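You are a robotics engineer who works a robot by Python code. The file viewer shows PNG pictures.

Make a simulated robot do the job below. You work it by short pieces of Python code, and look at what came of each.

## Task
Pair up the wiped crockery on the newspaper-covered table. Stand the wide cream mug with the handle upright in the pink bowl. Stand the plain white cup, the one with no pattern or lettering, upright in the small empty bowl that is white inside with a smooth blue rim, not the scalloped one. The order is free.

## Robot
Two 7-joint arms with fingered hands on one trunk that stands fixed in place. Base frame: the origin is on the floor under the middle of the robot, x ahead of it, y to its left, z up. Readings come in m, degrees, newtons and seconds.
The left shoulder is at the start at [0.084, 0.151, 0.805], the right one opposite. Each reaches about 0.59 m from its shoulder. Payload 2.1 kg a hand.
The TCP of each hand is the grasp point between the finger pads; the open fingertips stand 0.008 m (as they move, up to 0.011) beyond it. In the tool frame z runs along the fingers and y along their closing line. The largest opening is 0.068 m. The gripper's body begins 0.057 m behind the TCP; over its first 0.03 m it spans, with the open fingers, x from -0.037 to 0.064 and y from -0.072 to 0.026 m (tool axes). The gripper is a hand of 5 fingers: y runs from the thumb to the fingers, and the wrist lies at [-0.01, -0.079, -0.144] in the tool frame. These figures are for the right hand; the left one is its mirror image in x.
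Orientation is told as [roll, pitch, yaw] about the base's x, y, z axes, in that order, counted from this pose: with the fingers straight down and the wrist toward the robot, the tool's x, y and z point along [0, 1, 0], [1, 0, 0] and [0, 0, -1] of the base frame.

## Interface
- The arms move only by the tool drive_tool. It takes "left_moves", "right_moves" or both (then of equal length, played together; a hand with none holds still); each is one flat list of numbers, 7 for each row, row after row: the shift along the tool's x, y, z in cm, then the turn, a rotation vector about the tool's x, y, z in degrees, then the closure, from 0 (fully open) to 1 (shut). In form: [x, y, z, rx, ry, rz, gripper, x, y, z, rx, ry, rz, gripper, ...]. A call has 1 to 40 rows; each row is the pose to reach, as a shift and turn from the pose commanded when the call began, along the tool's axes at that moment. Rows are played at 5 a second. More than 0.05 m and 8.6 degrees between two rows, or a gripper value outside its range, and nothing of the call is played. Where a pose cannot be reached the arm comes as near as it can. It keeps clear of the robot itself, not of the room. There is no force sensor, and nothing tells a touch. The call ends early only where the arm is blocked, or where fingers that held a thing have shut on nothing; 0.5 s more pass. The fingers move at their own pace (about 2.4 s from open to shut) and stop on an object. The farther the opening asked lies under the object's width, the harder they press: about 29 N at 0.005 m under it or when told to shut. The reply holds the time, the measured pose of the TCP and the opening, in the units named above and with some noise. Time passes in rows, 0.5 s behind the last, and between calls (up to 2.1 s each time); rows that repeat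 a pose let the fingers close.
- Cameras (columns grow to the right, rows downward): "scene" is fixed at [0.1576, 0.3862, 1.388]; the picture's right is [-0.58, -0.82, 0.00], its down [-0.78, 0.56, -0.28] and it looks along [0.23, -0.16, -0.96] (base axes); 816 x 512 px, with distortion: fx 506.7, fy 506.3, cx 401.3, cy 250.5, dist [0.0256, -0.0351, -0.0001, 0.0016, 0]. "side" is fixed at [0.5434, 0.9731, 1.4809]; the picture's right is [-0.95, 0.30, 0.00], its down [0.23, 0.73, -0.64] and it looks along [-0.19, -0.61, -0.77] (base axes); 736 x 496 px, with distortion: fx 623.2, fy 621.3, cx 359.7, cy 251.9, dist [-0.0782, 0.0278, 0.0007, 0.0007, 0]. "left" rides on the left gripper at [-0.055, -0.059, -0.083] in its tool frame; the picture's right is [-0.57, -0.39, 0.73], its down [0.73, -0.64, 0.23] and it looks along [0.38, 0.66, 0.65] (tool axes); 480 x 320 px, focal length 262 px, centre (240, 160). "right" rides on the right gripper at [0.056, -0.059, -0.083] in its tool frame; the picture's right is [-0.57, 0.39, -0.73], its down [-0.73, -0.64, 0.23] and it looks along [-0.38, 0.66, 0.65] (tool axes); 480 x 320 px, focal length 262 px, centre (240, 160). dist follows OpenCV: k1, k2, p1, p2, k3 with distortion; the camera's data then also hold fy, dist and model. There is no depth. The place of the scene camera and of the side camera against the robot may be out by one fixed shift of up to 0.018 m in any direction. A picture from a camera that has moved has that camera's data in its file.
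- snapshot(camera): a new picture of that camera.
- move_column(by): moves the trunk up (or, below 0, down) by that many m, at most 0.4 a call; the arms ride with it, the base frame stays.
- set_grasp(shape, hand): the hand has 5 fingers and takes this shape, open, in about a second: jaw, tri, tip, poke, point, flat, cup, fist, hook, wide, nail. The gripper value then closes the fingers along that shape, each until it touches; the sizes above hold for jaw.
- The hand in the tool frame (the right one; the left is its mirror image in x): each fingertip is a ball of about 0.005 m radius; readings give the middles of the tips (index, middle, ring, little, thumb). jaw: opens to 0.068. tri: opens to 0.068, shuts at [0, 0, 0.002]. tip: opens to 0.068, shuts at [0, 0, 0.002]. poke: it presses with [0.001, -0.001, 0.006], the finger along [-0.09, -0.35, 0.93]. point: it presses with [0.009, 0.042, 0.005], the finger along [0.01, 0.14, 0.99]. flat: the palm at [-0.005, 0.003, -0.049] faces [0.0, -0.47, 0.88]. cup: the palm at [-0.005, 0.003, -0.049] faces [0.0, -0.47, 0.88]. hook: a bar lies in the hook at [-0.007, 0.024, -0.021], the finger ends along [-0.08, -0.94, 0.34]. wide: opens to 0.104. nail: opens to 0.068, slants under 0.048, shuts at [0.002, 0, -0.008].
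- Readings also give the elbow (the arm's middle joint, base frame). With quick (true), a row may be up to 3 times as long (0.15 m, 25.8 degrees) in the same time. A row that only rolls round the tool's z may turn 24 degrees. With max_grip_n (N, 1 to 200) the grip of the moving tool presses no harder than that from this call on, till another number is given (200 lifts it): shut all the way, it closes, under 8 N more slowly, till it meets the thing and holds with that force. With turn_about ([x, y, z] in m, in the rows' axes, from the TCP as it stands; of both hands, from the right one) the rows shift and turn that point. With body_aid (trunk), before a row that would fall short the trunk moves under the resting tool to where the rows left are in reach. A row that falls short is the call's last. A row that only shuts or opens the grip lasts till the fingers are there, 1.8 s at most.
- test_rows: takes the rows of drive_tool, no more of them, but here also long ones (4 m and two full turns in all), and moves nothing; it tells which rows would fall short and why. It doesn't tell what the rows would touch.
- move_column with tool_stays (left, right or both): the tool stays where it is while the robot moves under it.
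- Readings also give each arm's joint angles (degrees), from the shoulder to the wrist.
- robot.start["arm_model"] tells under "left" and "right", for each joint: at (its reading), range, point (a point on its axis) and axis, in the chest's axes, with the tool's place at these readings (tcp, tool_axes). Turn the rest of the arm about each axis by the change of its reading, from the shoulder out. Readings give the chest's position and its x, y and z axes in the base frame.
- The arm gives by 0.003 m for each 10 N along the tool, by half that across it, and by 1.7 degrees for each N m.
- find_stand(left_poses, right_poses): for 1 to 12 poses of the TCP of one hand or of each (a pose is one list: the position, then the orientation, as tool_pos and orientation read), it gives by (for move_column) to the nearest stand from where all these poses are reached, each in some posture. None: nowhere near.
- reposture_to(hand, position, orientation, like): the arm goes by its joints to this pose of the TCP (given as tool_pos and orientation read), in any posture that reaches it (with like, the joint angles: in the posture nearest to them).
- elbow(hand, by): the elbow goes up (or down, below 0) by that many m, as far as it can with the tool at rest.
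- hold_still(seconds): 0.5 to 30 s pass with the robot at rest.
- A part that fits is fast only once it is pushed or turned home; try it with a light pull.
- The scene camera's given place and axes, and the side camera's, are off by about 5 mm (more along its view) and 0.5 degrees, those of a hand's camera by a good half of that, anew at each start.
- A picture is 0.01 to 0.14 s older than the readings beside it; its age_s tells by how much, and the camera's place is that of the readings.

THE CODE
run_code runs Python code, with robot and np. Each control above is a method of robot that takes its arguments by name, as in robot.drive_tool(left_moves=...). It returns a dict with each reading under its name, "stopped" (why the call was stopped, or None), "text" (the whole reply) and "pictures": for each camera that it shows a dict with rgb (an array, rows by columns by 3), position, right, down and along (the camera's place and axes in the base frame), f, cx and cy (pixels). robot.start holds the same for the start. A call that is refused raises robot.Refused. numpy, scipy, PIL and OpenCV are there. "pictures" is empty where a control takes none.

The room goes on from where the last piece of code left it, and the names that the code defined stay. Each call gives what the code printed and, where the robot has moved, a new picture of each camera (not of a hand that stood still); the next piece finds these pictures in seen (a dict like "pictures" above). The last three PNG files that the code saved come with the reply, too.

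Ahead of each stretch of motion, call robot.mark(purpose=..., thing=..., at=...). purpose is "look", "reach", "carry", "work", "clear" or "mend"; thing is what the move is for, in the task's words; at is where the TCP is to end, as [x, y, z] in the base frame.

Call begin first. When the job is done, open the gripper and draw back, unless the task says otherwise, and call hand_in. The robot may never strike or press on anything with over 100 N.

Request:
begin()

```text
The code runs in /workdir/runs/start0.
t: 0.0
left_tool_pos: [0.2329, 0.3438, 0.6999]
left_orientation: [0.0, 0.1, 0.2]
left_finger_gap: 0.0676
left_shape: jaw
left_fingertips: [[-0.0043, 0.0378, 0.0018], [0.0074, 0.0392, 0.0034], [0.0173, 0.0386, -0.0004], [0.0276, 0.0374, -0.0123], [-0.0002, -0.0388, 0.0007]]
left_joint angles: [-22.5, 47.7, 81.7, 132.4, 84.4, -97.5, 0.4]
left_elbow: [0.0071, 0.3311, 0.7032]
right_tool_pos: [0.3913, 0.0152, 0.7891]
right_orientation: [0.0, 0.1, 0.1]
right_finger_gap: 0.0675
right_shape: jaw
right_fingertips: [[0.0038, 0.0368, 0.0015], [-0.0068, 0.0389, 0.003], [-0.0175, 0.0388, 0.0005], [-0.0281, 0.0378, -0.0123], [0.0005, -0.0392, 0.0012]]
right_joint angles: [120.6, 15.8, -72.2, 103.0, -110.1, 105.0, -99.1]
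right_elbow: [0.2931, -0.1872, 0.866]
trunk travel left (down, up): [-0.05, 0.854]
chest position: [0.0661, 0.0006, 0.8131]
chest axes: [[0.9565, 0.0001, -0.2919], [-0.0004, 1.0, -0.0009], [0.2919, 0.0009, 0.9565]]
at 0 s; pictures: scene, right, left, side
```

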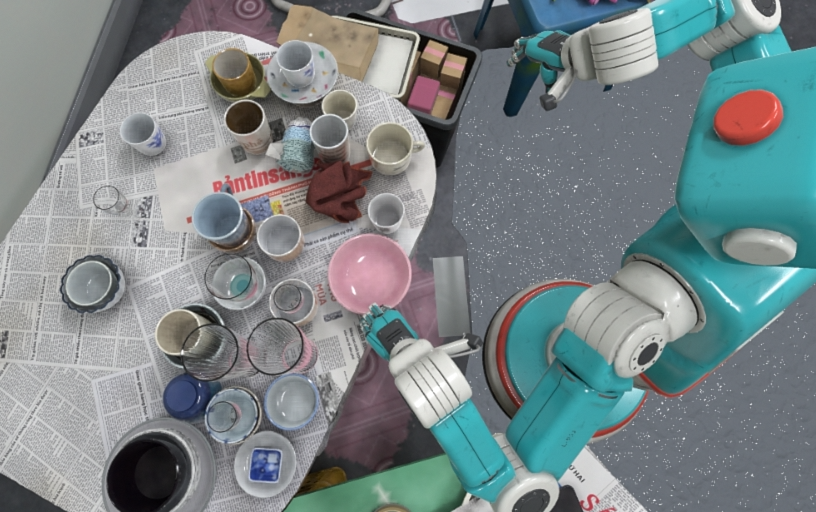

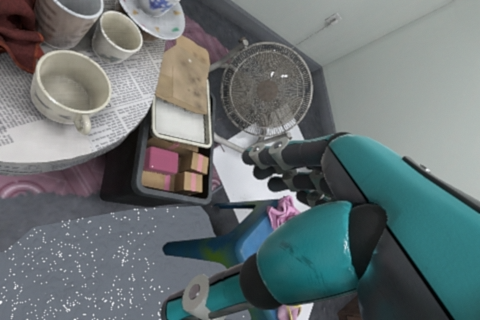

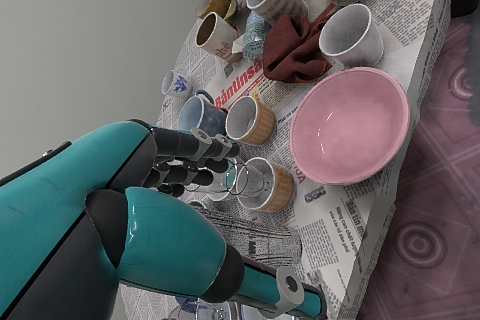

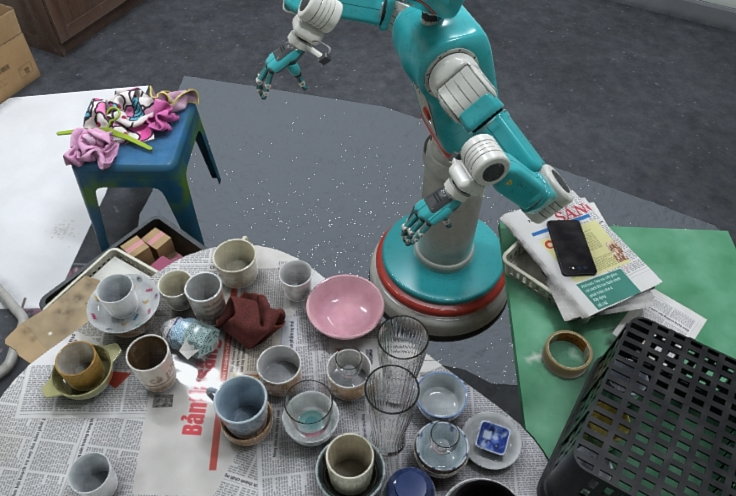

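```python
import cv2, json
from PIL import Image
S=robot.start
print(S.keys())
for k,v in S['pictures'].items():
    print(k,{a:(b if a!='rgb' else b.shape) for a,b in v.items()})
print(json.dumps(S['arm_model'],default=str))
def crop(img,x0,y0,x1,y1,s,name):
    im=Image.fromarray(img).crop((x0,y0,x1,y1)).resize(((x1-x0)*s,(y1-y0)*s),Image.LANCZOS); im.save(name)
P=S['pictures']
crop(P['scene']['rgb'],180,20,460,330,4,'a.png')
crop(P['scene']['rgb'],130,230,420,512,4,'b.png')
crop(P['side']['rgb'],140,210,550,496,3,'c.png')
```

```text
dict_keys(['stopped', 'text', 't', 'left_tool_pos', 'left_orientation', 'left_finger_gap', 'left_shape', 'left_fingertips', 'left_joint angles', 'left_elbow', 'right_tool_pos', 'right_orientation', 'right_finger_gap', 'right_shape', 'right_fingertips', 'right_joint angles', 'right_elbow', 'trunk travel left (down, up)', 'chest position', 'chest axes', 'pictures', 'arm_model'])
scene {'position': array([0.1576, 0.3862, 1.388 ]), 'right': array([-0.5789, -0.8154,  0.    ]), 'down': array([-0.7837,  0.5565, -0.2759]), 'along': array([ 0.225 , -0.1597, -0.9612]), 'f': 506.7, 'cx': 401.3, 'cy': 250.5, 'fy': 506.3, 'dist': array([ 0.0256, -0.0351, -0.0001,  0.0016,  0.    ]), 'model': 'radial', 'age_s': 0.022, 'rgb': (512, 816, 3)}
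right {'position': array([0.3319, 0.0694, 0.8729]), 'right': array([ 0.3869, -0.565 ,  0.7288]), 'down': array([-0.6399, -0.7336, -0.229 ]), 'along': array([ 0.6641, -0.3777, -0.6453]), 'f': 262.0, 'cx': 240.0, 'cy': 160.0, 'age_s': 0.038, 'rgb': (320, 480, 3)}
left {'position': array([0.1738, 0.2896, 0.784 ]), 'right': array([-0.3855, -0.5666, -0.7283]), 'down': array([-0.6414,  0.732 , -0.2298]), 'along': array([ 0.6633,  0.3785, -0.6457]), 'f': 262.0, 'cx': 240.0, 'cy': 160.0, 'age_s': 0.031, 'rgb': (320, 480, 3)}
side {'position': array([0.5434, 0.9731, 1.4809]), 'right': array([-0.9536,  0.301 ,  0.    ]), 'down': array([ 0.2304,  0.7297, -0.6438]), 'along': array([-0.1938, -0.6139, -0.7652]), 'f': 623.2, 'cx': 359.7, 'cy': 251.9, 'fy': 621.3, 'dist': array([-0.0782,  0.0278,  0.0007,  0.0007,  0.    ]), 'model': 'radial', 'age_s': 0.025, 'rgb': (496, 736, 3)}
{"left": {"at": [-22.46, 47.71, 81.72, 132.42, 84.42, -97.52, 0.45], "range": [[-66.0, 170.0], [-23.0, 147.0], [-147.0, 147.0], [2.0, 144.0], [-164.0, 164.0], [-115.0, 115.0], [-172.0, 172.0]], "point": [[0.0187, 0.091, -0.002], [0.0187, 0.1502, -0.0019], [0.0019, 0.1987, -0.0427], [-0.0268, 0.3287, -0.1219], [0.0062, 0.3534, -0.0662], [0.0715, 0.3523, 0.0543], [0.116, 0.3524, 0.022]], "axis": [[0.0003, -1.0, -0.0008], [0.925, 0.0005, -0.38], [0.2559, -0.7402, 0.6218], [0.8748, -0.0963, -0.4747], [-0.4762, 0.0081, -0.8793], [-0.0031, -1.0, -0.0075], [-0.8094, -0.0019, 0.5873]], "slides": [false, false, false, false, false, false, false], "tcp": [0.1894, 0.3427, -0.06], "tool_axes": [[-0.0015, 1.0, 0.0012], [0.9561, 0.0011, 0.293], [0.293, 0.0016, -0.9561]]}, "right": {"at": [120.58, 15.83, -72.16, 102.97, -110.05, 105.02, -99.1], "range": [[-66.0, 170.0], [-23.0, 147.0], [-147.0, 147.0], [2.0, 144.0], [-164.0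, 164.0], [-115.0, 115.0], [-172.0, 172.0]], "point": [[0.0188, -0.0924, -0.0021], [0.0188, -0.1515, -0.0022], [0.073, -0.1694, 0.03], [0.2011, -0.1879, 0.1151], [0.2142, -0.128, 0.1474], [0.1976, 0.0027, 0.1853], [0.2421, 0.0028, 0.153]], "axis": [[0.0003, -1.0, -0.0008], [0.5107, 0.0008, -0.8598], [0.8272, -0.2729, 0.4911], [-0.5579, -0.2956, 0.7755], [-0.1208, 0.9534, 0.2765], [-0.58, 0.1582, -0.7991], [0.8094, 0.0011, -0.5873]], "slides": [false, false, false, false, false, false, false], "tcp": [0.3155, 0.0128, 0.071], "tool_axes": [[-0.0008, 1.0, 0.0007], [0.9561, 0.0005, 0.293], [0.293, 0.0009, -0.9561]]}}
at 0 s; pictures: a.png, b.png, c.png
```

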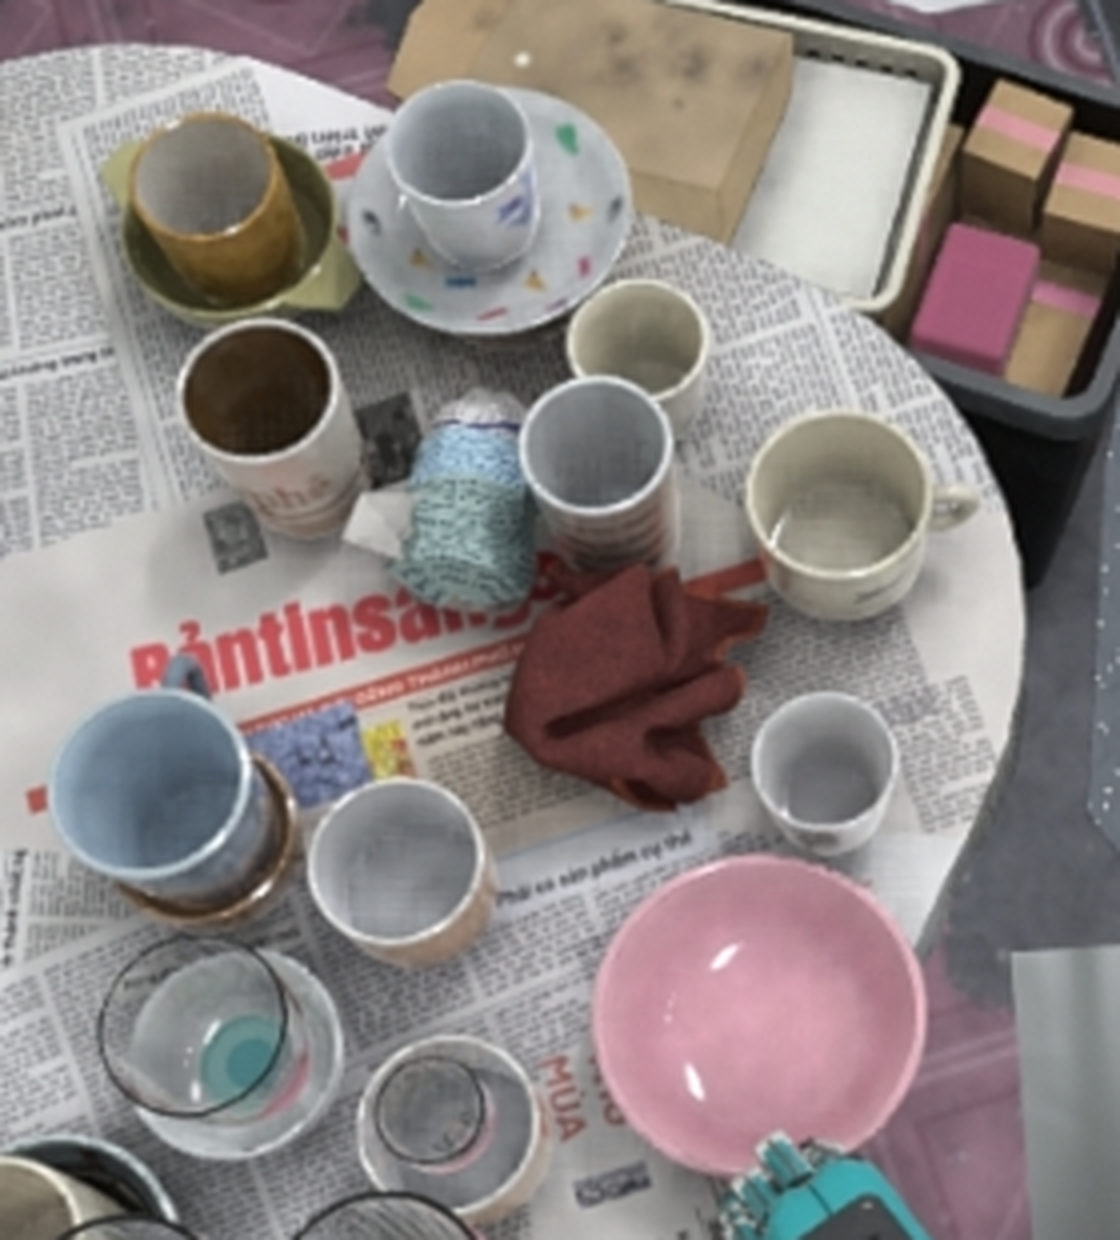

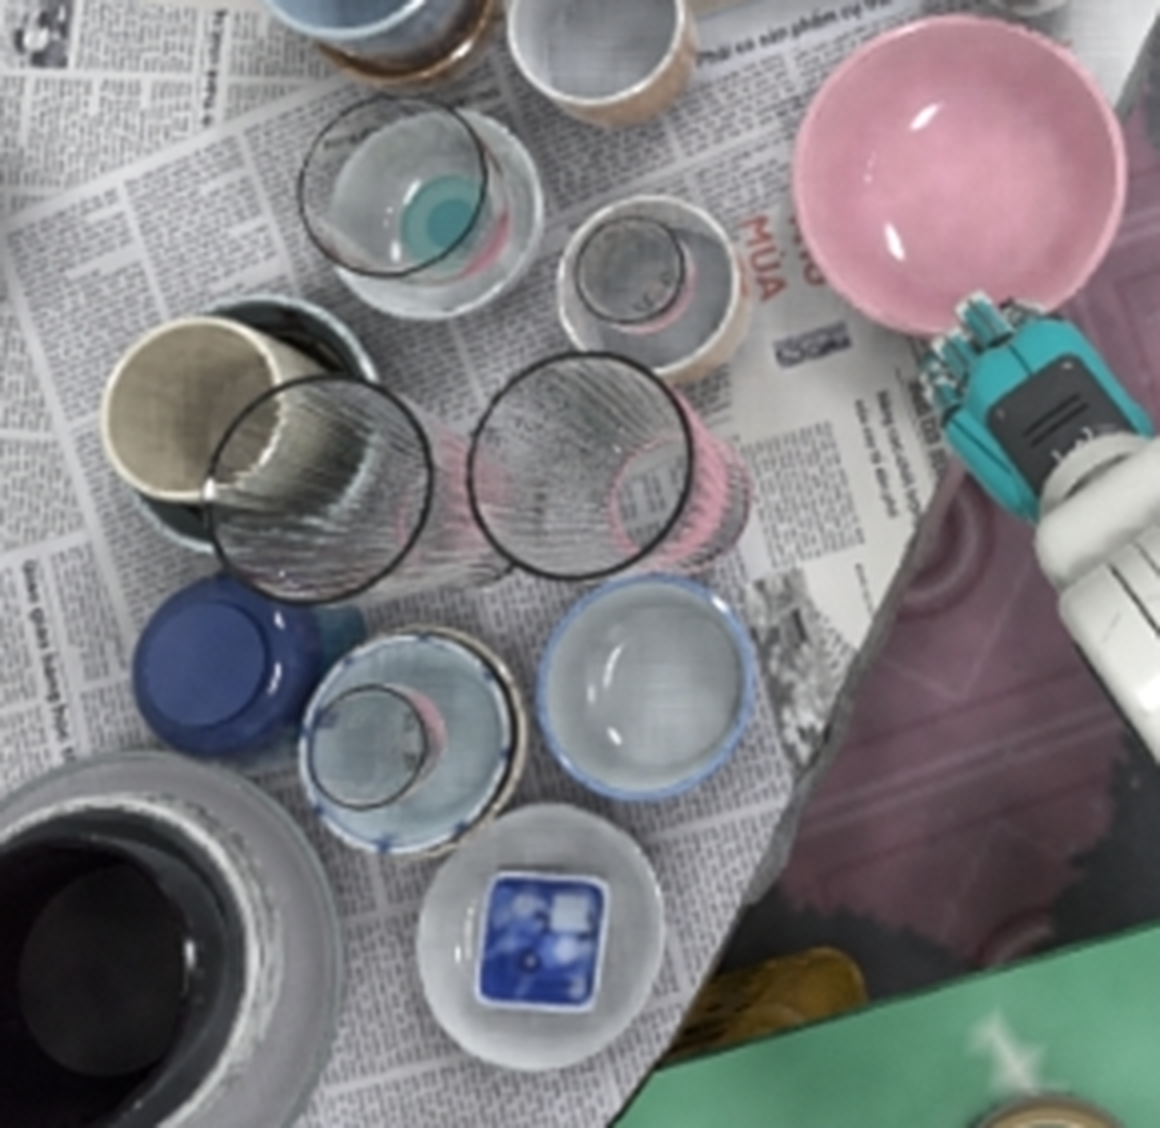

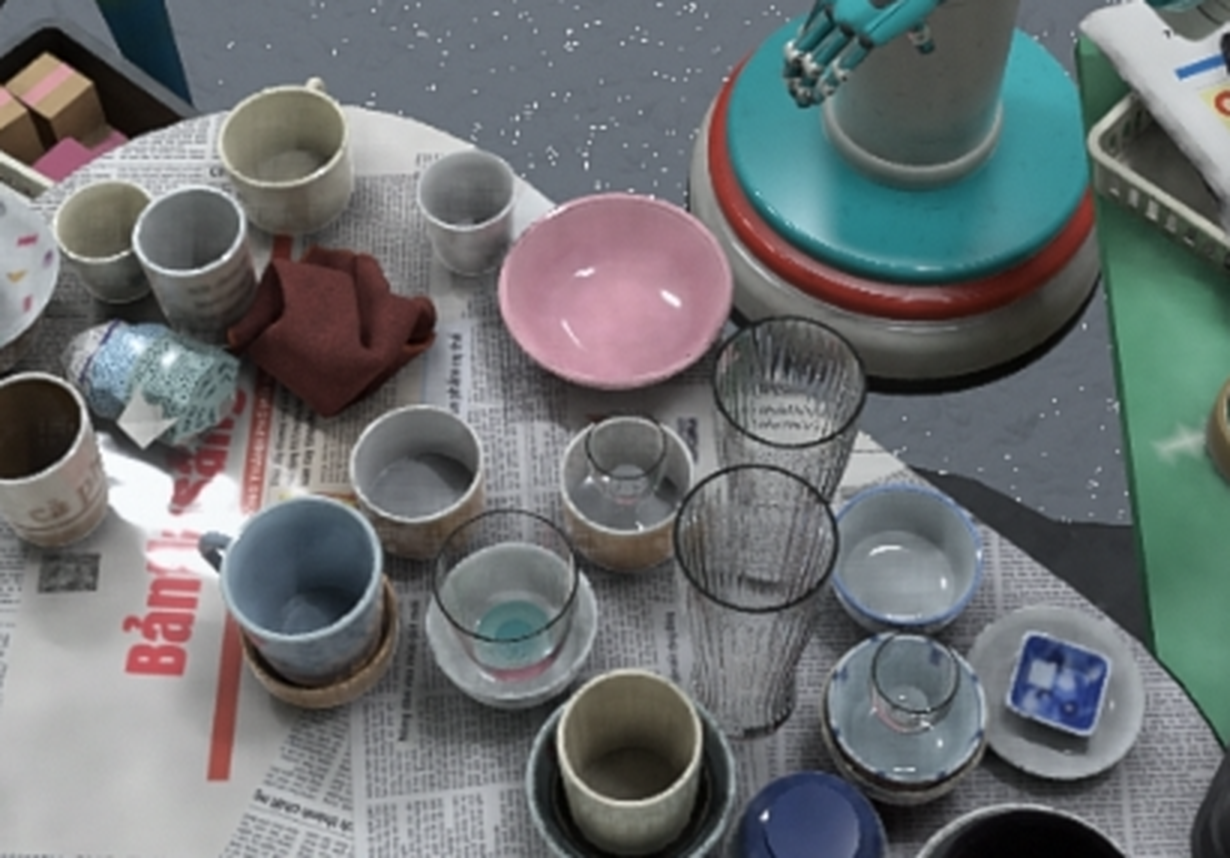

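```python
crop(P['left']['rgb'],150,0,460,240,4,'a.png')
crop(P['right']['rgb'],0,0,220,180,5,'b.png')
crop(P['scene']['rgb'],40,90,220,330,5,'c.png')
```

```text
at 0 s; pictures: a.png, b.png, c.png
```

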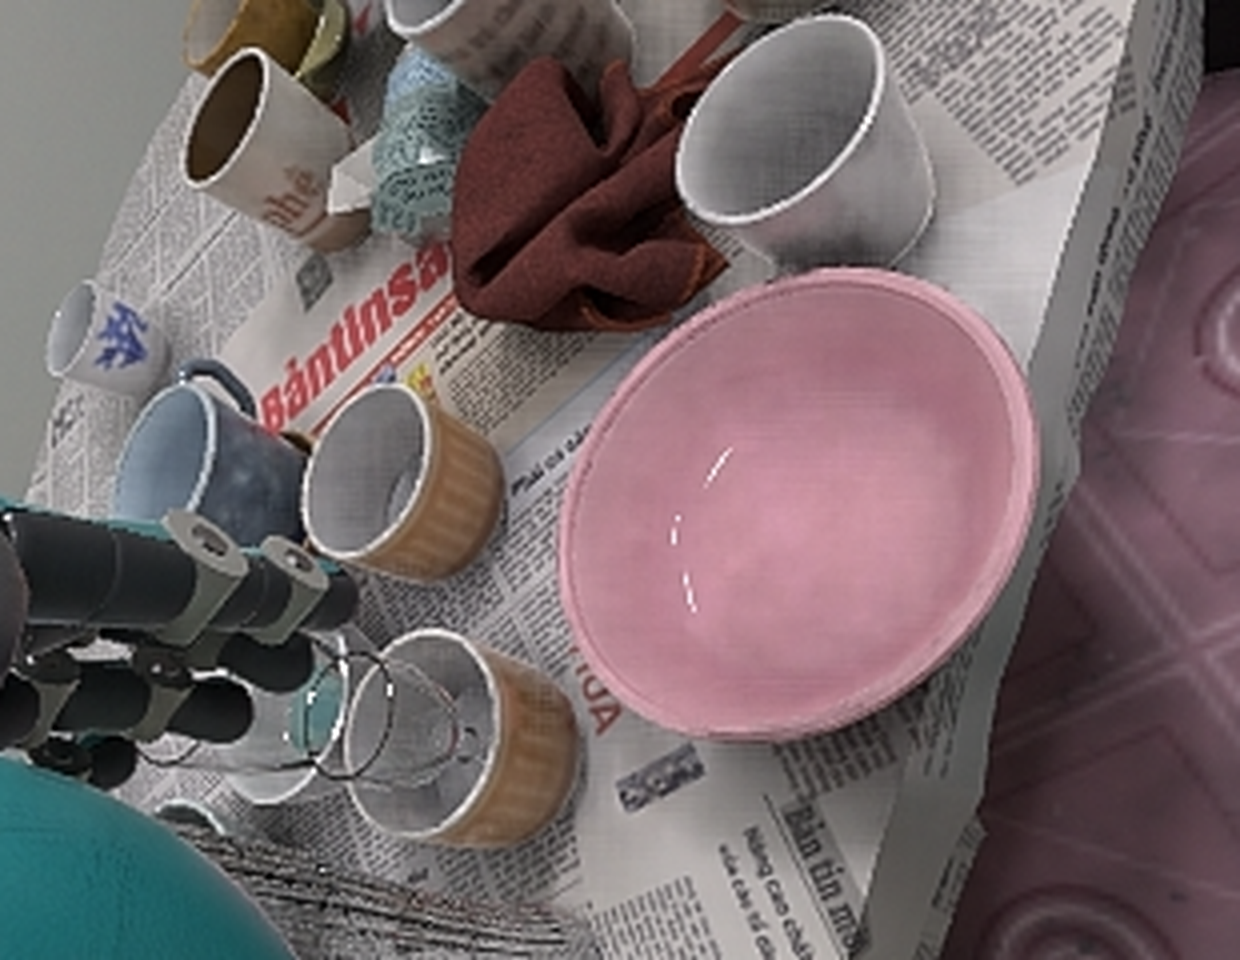

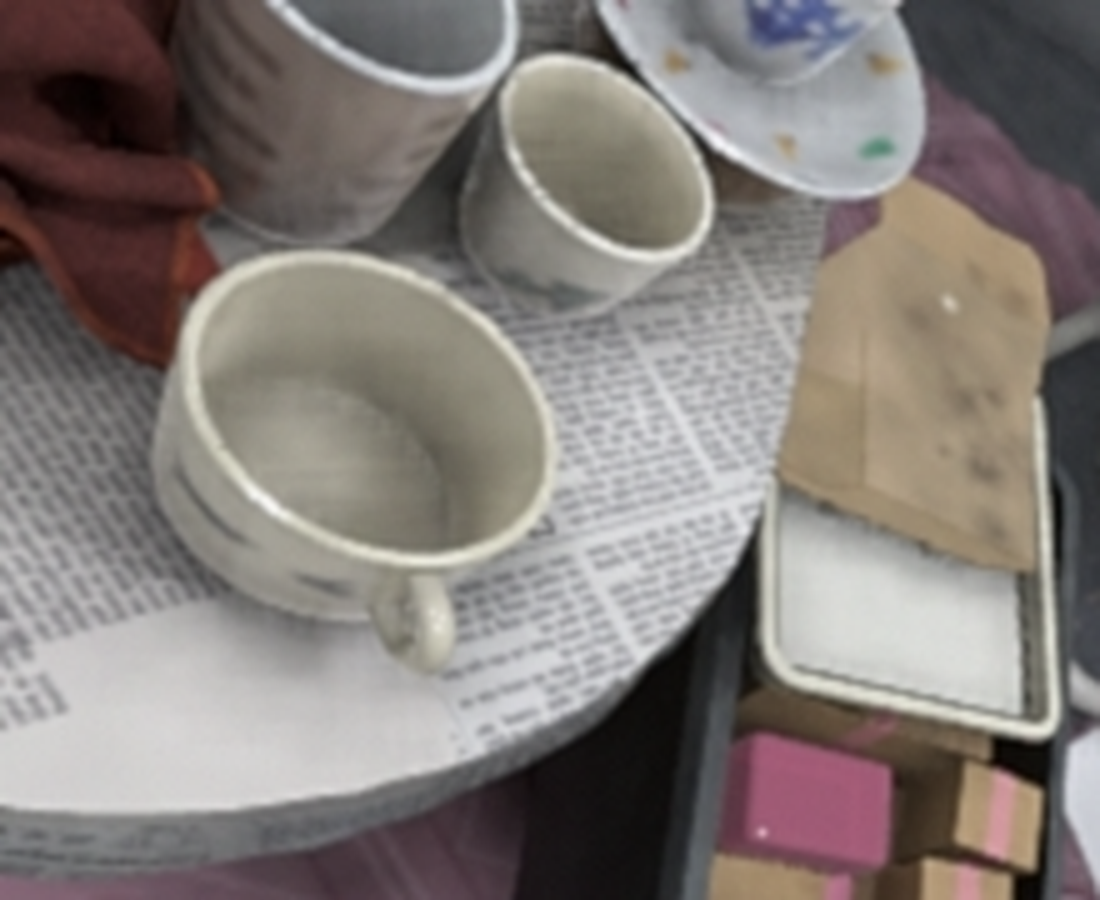

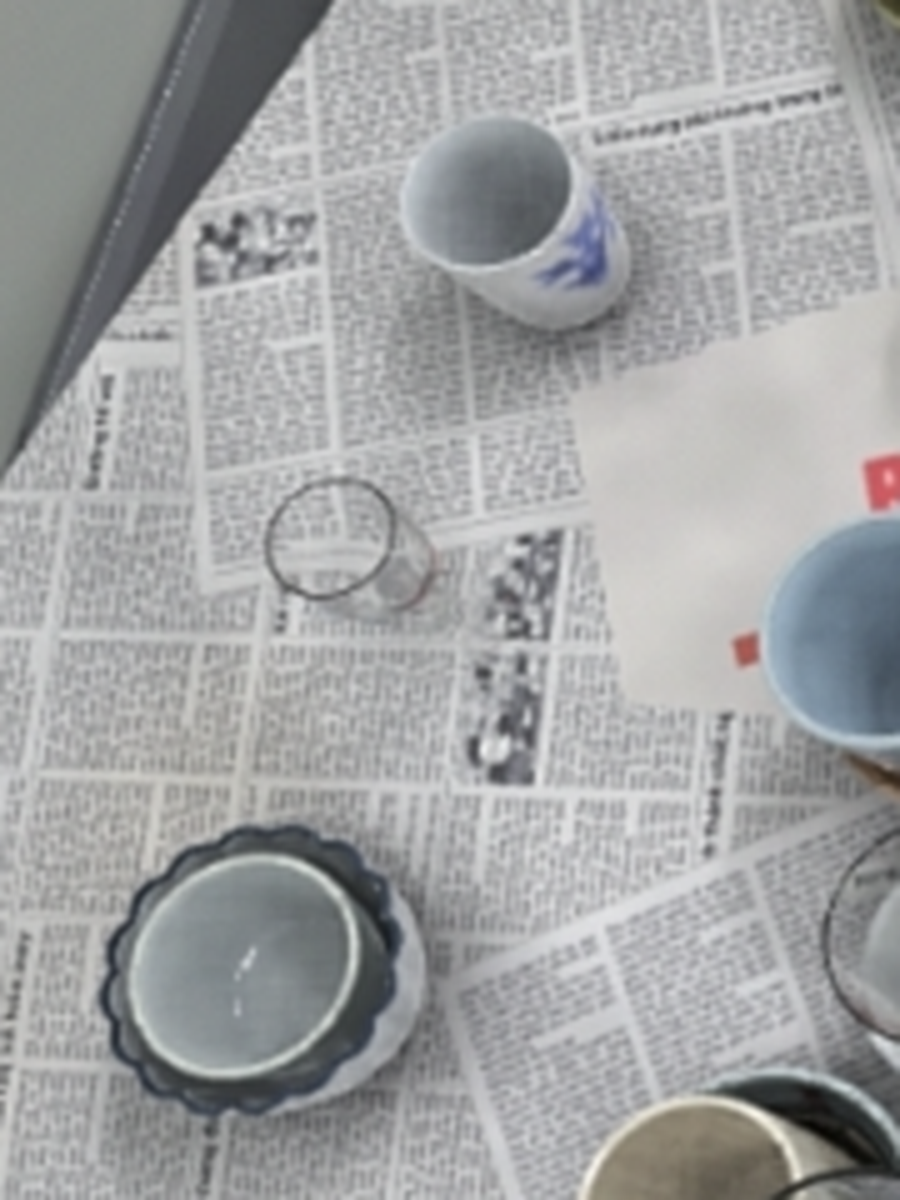

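```python
def avg(cam,n=6):
    ims=[];
    for i in range(n):
        r=robot.snapshot(camera=cam); p=r['pictures'][cam]; ims.append(p['rgb'].astype(float))
    p=dict(p); p['rgb']=np.clip(np.mean(ims,0),0,255).astype(np.uint8); return p
A={c:avg(c,4) for c in ['scene','side','left','right']}
def K(p): return np.array([[p['f'],0,p['cx']],[0,p.get('fy',p['f']),p['cy']],[0,0,1.]])
def Rm(p):
    R=np.array([p['right'],p['down'],p['along']],float)
    u,s,vt=np.linalg.svd(R); return u@vt
def proj(p,X):
    X=np.atleast_2d(np.array(X,float)); Xc=(X-p['position'])@Rm(p).T
    uv,_=cv2.projectPoints(Xc,np.zeros(3),np.zeros(3),K(p),np.array(p.get('dist',np.zeros(5)),float))
    return uv.reshape(-1,2)
def ray(p,uv):
    uv=np.array(uv,float).reshape(-1,1,2)
    n=cv2.undistortPoints(uv,K(p),np.array(p.get('dist',np.zeros(5)),float)).reshape(-1,2)
    d=np.c_[n,np.ones(len(n))]@Rm(p); return d/np.linalg.norm(d,axis=1)[:,None]
def onz(p,uv,z):
    d=ray(p,uv); t=(z-p['position'][2])/d[:,2]; return p['position']+d*t[:,None]
def tri(obs):
    M=np.zeros((3,3));b=np.zeros(3)
    for p,uv in obs:
        d=ray(p,uv)[0]; Q=np.eye(3)-np.outer(d,d); M+=Q; b+=Q@p['position']
    X=np.linalg.solve(M,b)
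    return X,[np.round(proj(p,X)[0]-uv,1) for p,uv in obs]
np.set_printoptions(precision=4,suppress=True,linewidth=150)
sc,sd,L,Rr=A['scene'],A['side'],A['left'],A['right']
print('mug',tri([(sc,(180+839/4,20+495/4)),(sd,(140+284/3,210+136/3)),(Rr,(368/5,410/5))]))
print('cup',tri([(sc,(180+825/4,20+760/4)),(sd,(140+466/3,210+189/3)),(L,(150+782/4,120/4))]))
print('pink',tri([(sc,(180+760/4,20+1015/4)),(sd,(140+616/3,210+290/3)),(L,(150+795/4,503/4))]))
print('blue',tri([(sc,(130+647/4,230+687/4)),(sd,(140+906/3,210+555/3))]))
print('glass1',tri([(sc,(130+581/4,230+465/4)),(sd,(140+789/3,210+381/3))]))
print('glass2',tri([(sc,(130+320/4,230+490/4)),(sd,(140+756/3,210+537/3))]))
def tile(items,name):
    ims=[Image.fromarray(p['rgb']).crop(b).resize(((b[2]-b[0])*s,(b[3]-b[1])*s),Image.BICUBIC) for p,b,s in items]
    W=sum(i.width for i in ims);H=max(i.height for i in ims);o=Image.new('RGB',(W,H));x=0
    for i in ims:o.paste(i,(x,0));x+=i.width
    o.save(name)
tile([(sc,(360,185,415,245),9),(sd,(270,252,320,310),9),(L,(310,0,395,80),7)],'a.png')
```

```text
mug (array([0.5422, 0.1373, 0.5205]), [array([1.2, 0.9]), array([0.4, 0.6]), array([ 2.3, -1.5])])
cup (array([0.4372, 0.2206, 0.5234]), [array([0.3, 0.5]), array([0.2, 0.8]), array([-0.2, -1.9])])
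pink (array([0.362 , 0.3064, 0.4934]), [array([1.9, 0. ]), array([-0. ,  0.8]), array([-2.3,  0. ])])
blue (array([0.2571, 0.5403, 0.5031]), [array([ 0. , -0.6]), array([0.5, 0.1])])
glass1 (array([0.3197, 0.4935, 0.6491]), [array([ 0. , -0.9]), array([0.8, 0.2])])
glass2 (array([0.3662, 0.574 , 0.6497]), [array([ 0. , -0.9]), array([0.9, 0.3])])
at 0 s; pictures: a.png
```

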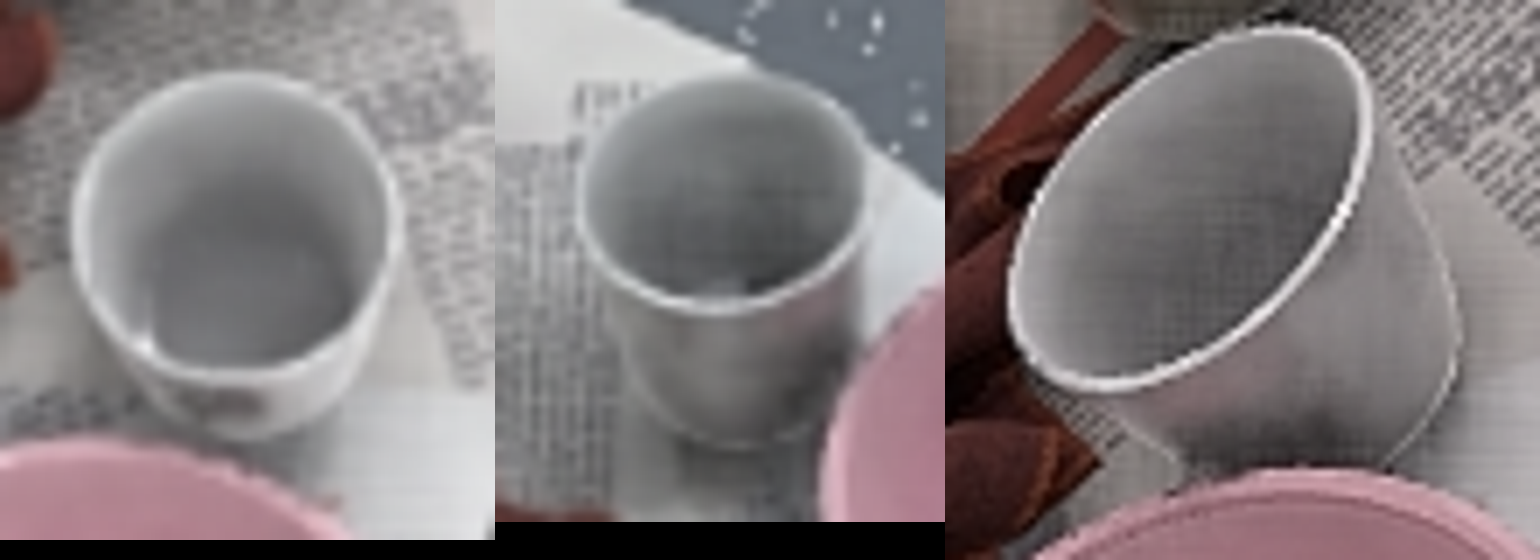

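```python
from scipy.optimize import least_squares
from scipy.ndimage import map_coordinates, gaussian_filter
def circ(c,r,n=90):
    a=np.linspace(0,2*np.pi,n,endpoint=False); return np.c_[c[0]+r*np.cos(a),c[1]+r*np.sin(a),np.full(n,c[2])]
def view(p,b,s,curves=[],pts=[]):
    im=np.array(Image.fromarray(p['rgb']).crop(b).resize(((b[2]-b[0])*s,(b[3]-b[1])*s),Image.BICUBIC))
    cols=[(255,0,0),(0,200,0),(0,0,255),(255,160,0),(255,0,255),(0,220,220)]
    for i,C in enumerate(curves):
        uv=(proj(p,C)+0.5-np.array(b[:2]))*s
        for q in uv:
            if np.all(np.abs(q)<1e4): cv2.circle(im,(int(q[0]),int(q[1])),1,cols[i%6],-1)
    for q in pts:
        q=(np.array(q)+0.5-np.array(b[:2]))*s; cv2.circle(im,(int(q[0]),int(q[1])),2,(255,255,0),-1)
    return im
def around(p,c,half,s,curves=[],pts=[]):
    u=proj(p,c)[0]; b=(int(u[0]-half),int(u[1]-half),int(u[0]-half)+2*half,int(u[1]-half)+2*half); return view(p,b,s,curves,pts)
def cat(rows,name):
    W=max(sum(i.shape[1] for i in r) for r in rows);H=sum(max(i.shape[0] for i in r) for r in rows)
    o=np.zeros((H,W,3),np.uint8);y=0
    for r in rows:
        x=0
        for i in r:o[y:y+i.shape[0],x:x+i.shape[1]]=i;x+=i.shape[1]
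        y+=max(i.shape[0] for i in r)
    Image.fromarray(o).save(name)
O={'mug':([0.5422,0.1373,0.5205],0.044),'cup':([0.4372,0.2206,0.5234],0.033),'pink':([0.362,0.3064,0.4934],0.075),'blue':([0.2571,0.5403,0.5031],0.046)}
cat([[around(sc,O['mug'][0],40,6,[circ(*O['mug'])]),around(sd,O['mug'][0],40,6,[circ(*O['mug'])]),around(Rr,O['mug'][0],60,4,[circ(*O['mug'])])],
[around(sc,O['cup'][0],30,8,[circ(*O['cup'])]),around(sd,O['cup'][0],30,8,[circ(*O['cup'])]),around(L,O['cup'][0],48,5,[circ(*O['cup'])])]],'a.png')
cat([[around(sc,O['pink'][0],48,5,[circ(*O['pink'])]),around(sd,O['pink'][0],48,5,[circ(*O['pink'])]),around(L,O['pink'][0],80,3,[circ(*O['pink'])])],
[around(sc,O['blue'][0],40,6,[circ(*O['blue'])]),around(sd,O['blue'][0],40,6,[circ(*O['blue'])]),around(L,O['blue'][0],60,4,[circ(*O['blue'])])]],'b.png')
```

```text
at 0 s; pictures: a.png, b.png
```

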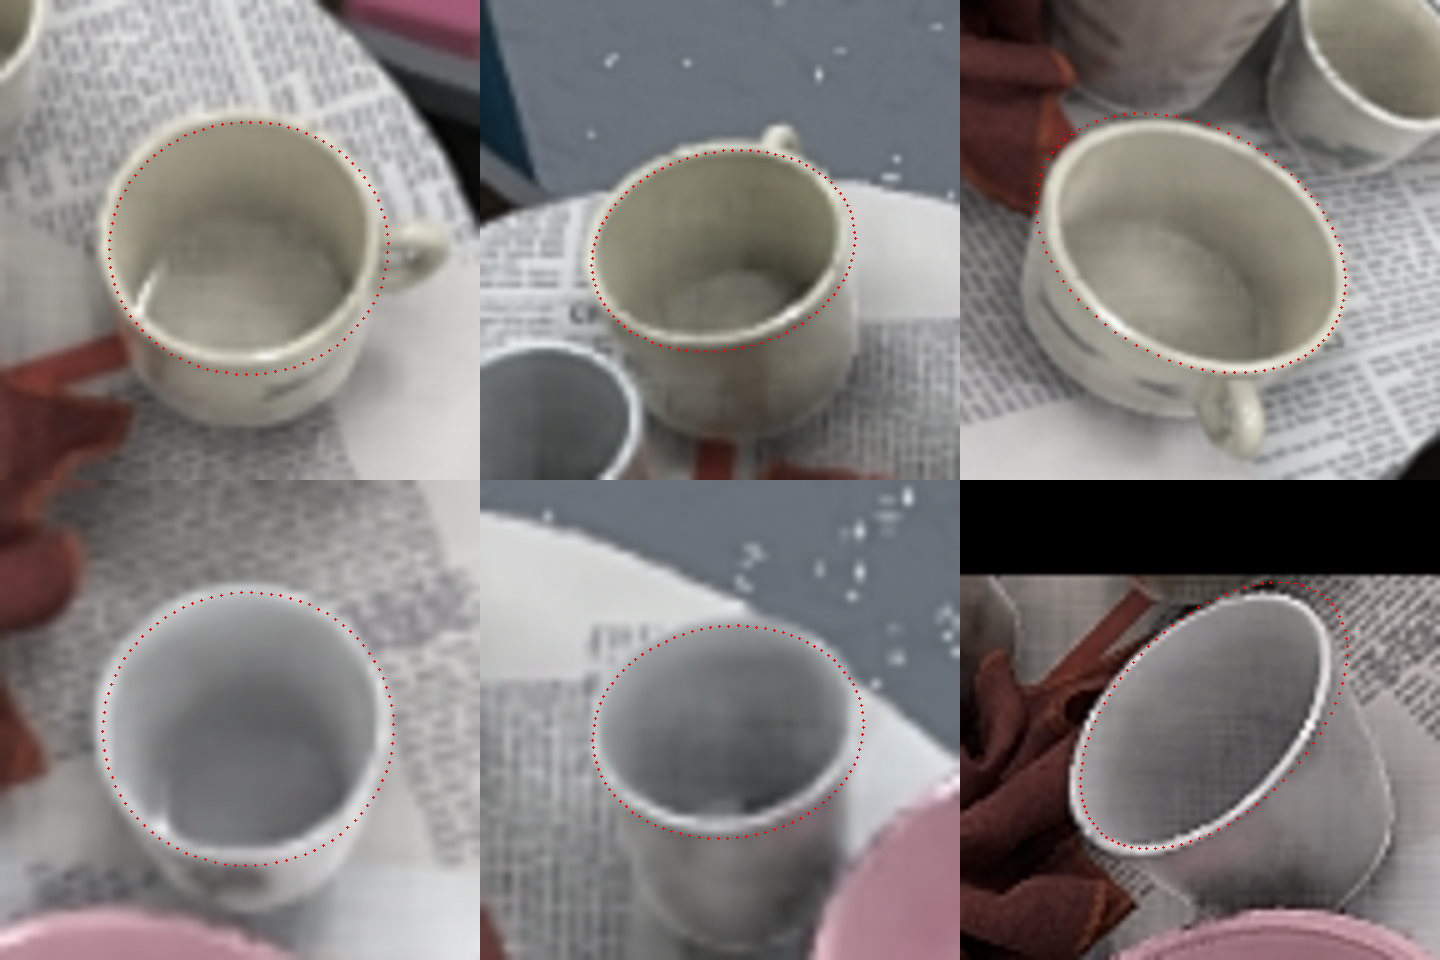

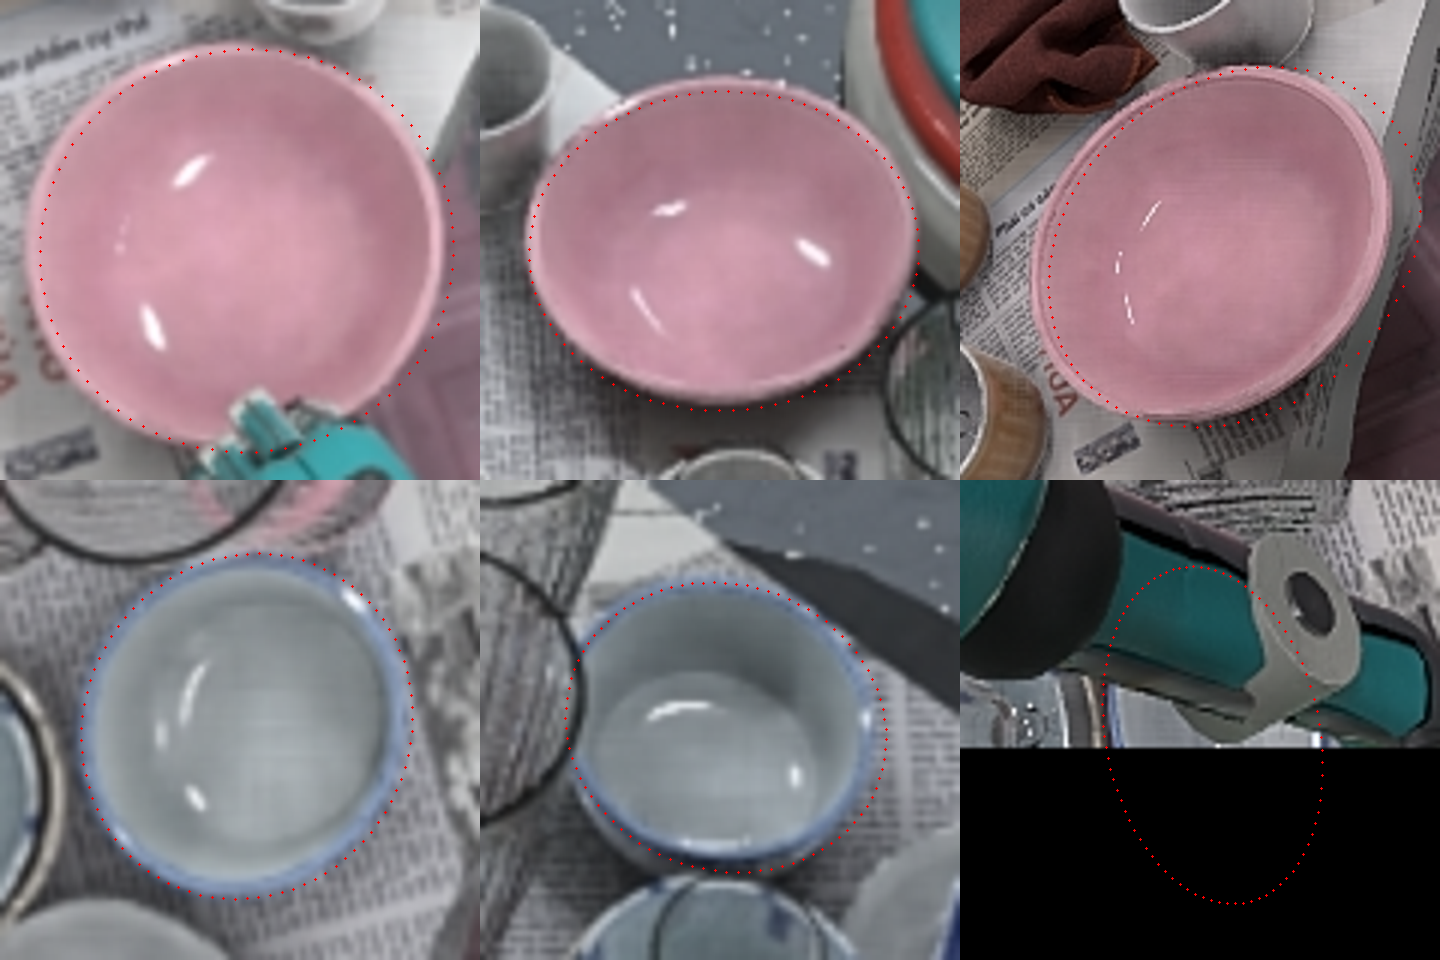

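```python
def chan(p,kind):
    im=p['rgb'].astype(float)
    if kind=='bright': return im.mean(2)
    if kind=='dark': return -im.mean(2)
    if kind=='blue': return im[...,2]-im[...,0]
    if kind=='pink': return im[...,0]-im[...,1]
def rimpts(p,c,r,kind,w=1.5,edge=False,rng=0.012,mask=None):
    I=gaussian_filter(chan(p,kind),0.5)
    def geom(c,r):
        uv=proj(p,circ(c,r,72)); t=np.roll(uv,-1,0)-np.roll(uv,1,0); n=np.c_[t[:,1],-t[:,0]]; n/=np.linalg.norm(n,axis=1)[:,None]
        if np.mean(np.sum(n*(uv-uv.mean(0)),1))<0:n=-n
        return uv,n
    f=lambda q: map_coordinates(I,[q[:,1],q[:,0]],order=1,mode='nearest')
    def resp(uv,n):
        if edge: return f(uv-w*n)-f(uv+w*n)
        a=f(uv);return np.minimum(a-f(uv-w*n),a-f(uv+w*n))+0.25*(2*a-f(uv-w*n)-f(uv+w*n))
    best=(-1e9,)
    for dx in np.arange(-rng,rng+1e-6,0.001):
        for dy in np.arange(-rng,rng+1e-6,0.001):
            for dr in np.arange(-0.005,0.0031,0.001):
                cc=np.array(c)+[dx,dy,0]; uv,n=geom(cc,r+dr); s=np.clip(resp(uv,n),-20,40).mean()
                if s>best[0]:best=(s,cc,r+dr)
    uv,n=geom(best[1],best[2]); ts=np.arange(-1.5,1.51,0.1)
    Rr_=np.array([resp(uv+t*n,n) for t in ts]); k=Rr_.argmax(0); ok=(Rr_.max(0)>5)&(k>0)&(k<len(ts)-1)
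    q=uv+ts[k][:,None]*n
    ok&=(q[:,0]>2)&(q[:,1]>2)&(q[:,0]<I.shape[1]-3)&(q[:,1]<I.shape[0]-3)
    return q[ok]
RP={}
for o,cams,kind,edge in [('mug',['scene','side','right'],'bright',False),('cup',['scene','side','left'],'bright',False),('pink',['scene','side','left'],'pink',True),('blue',['scene','side'],'blue',False)]:
    for c in cams:
        RP[o,c]=rimpts(A[c],O[o][0],O[o][1],kind,w=2.5 if (c=='right' or o=='blue') else 1.6,edge=edge,rng=0.01)
rows=[]
for o in ['mug','cup','pink','blue']:
    rows.append([around(A[c],O[o][0],*( (90,2) if (o,c)==('pink','left') else (60,3) if c in('left','right') else (45,4)),pts=RP[o,c]) for (oo,c) in RP if oo==o])
cat(rows,'a.png')
def rect(p,z,x0=0.15,x1=0.75,y0=0.0,y1=0.7,res=0.001):
    xs=np.arange(x1,x0,-res);ys=np.arange(y1,y0,-res);Y,X=np.meshgrid(ys,xs)
    Pw=np.c_[X.ravel(),Y.ravel(),np.full(X.size,z)]
    uv=proj(p,Pw).astype(np.float32); uv[((Pw-p['position'])@p['along'])<0.02]=-10
    return cv2.remap(p['rgb'],uv[:,0].reshape(X.shape),uv[:,1].reshape(X.shape),cv2.INTER_CUBIC)
cat([[rect(sc,0.45),rect(sd,0.45)],[rect(L,0.45),rect(Rr,0.45)]],'b.png')
```

```text
at 0 s; pictures: a.png, b.png
```

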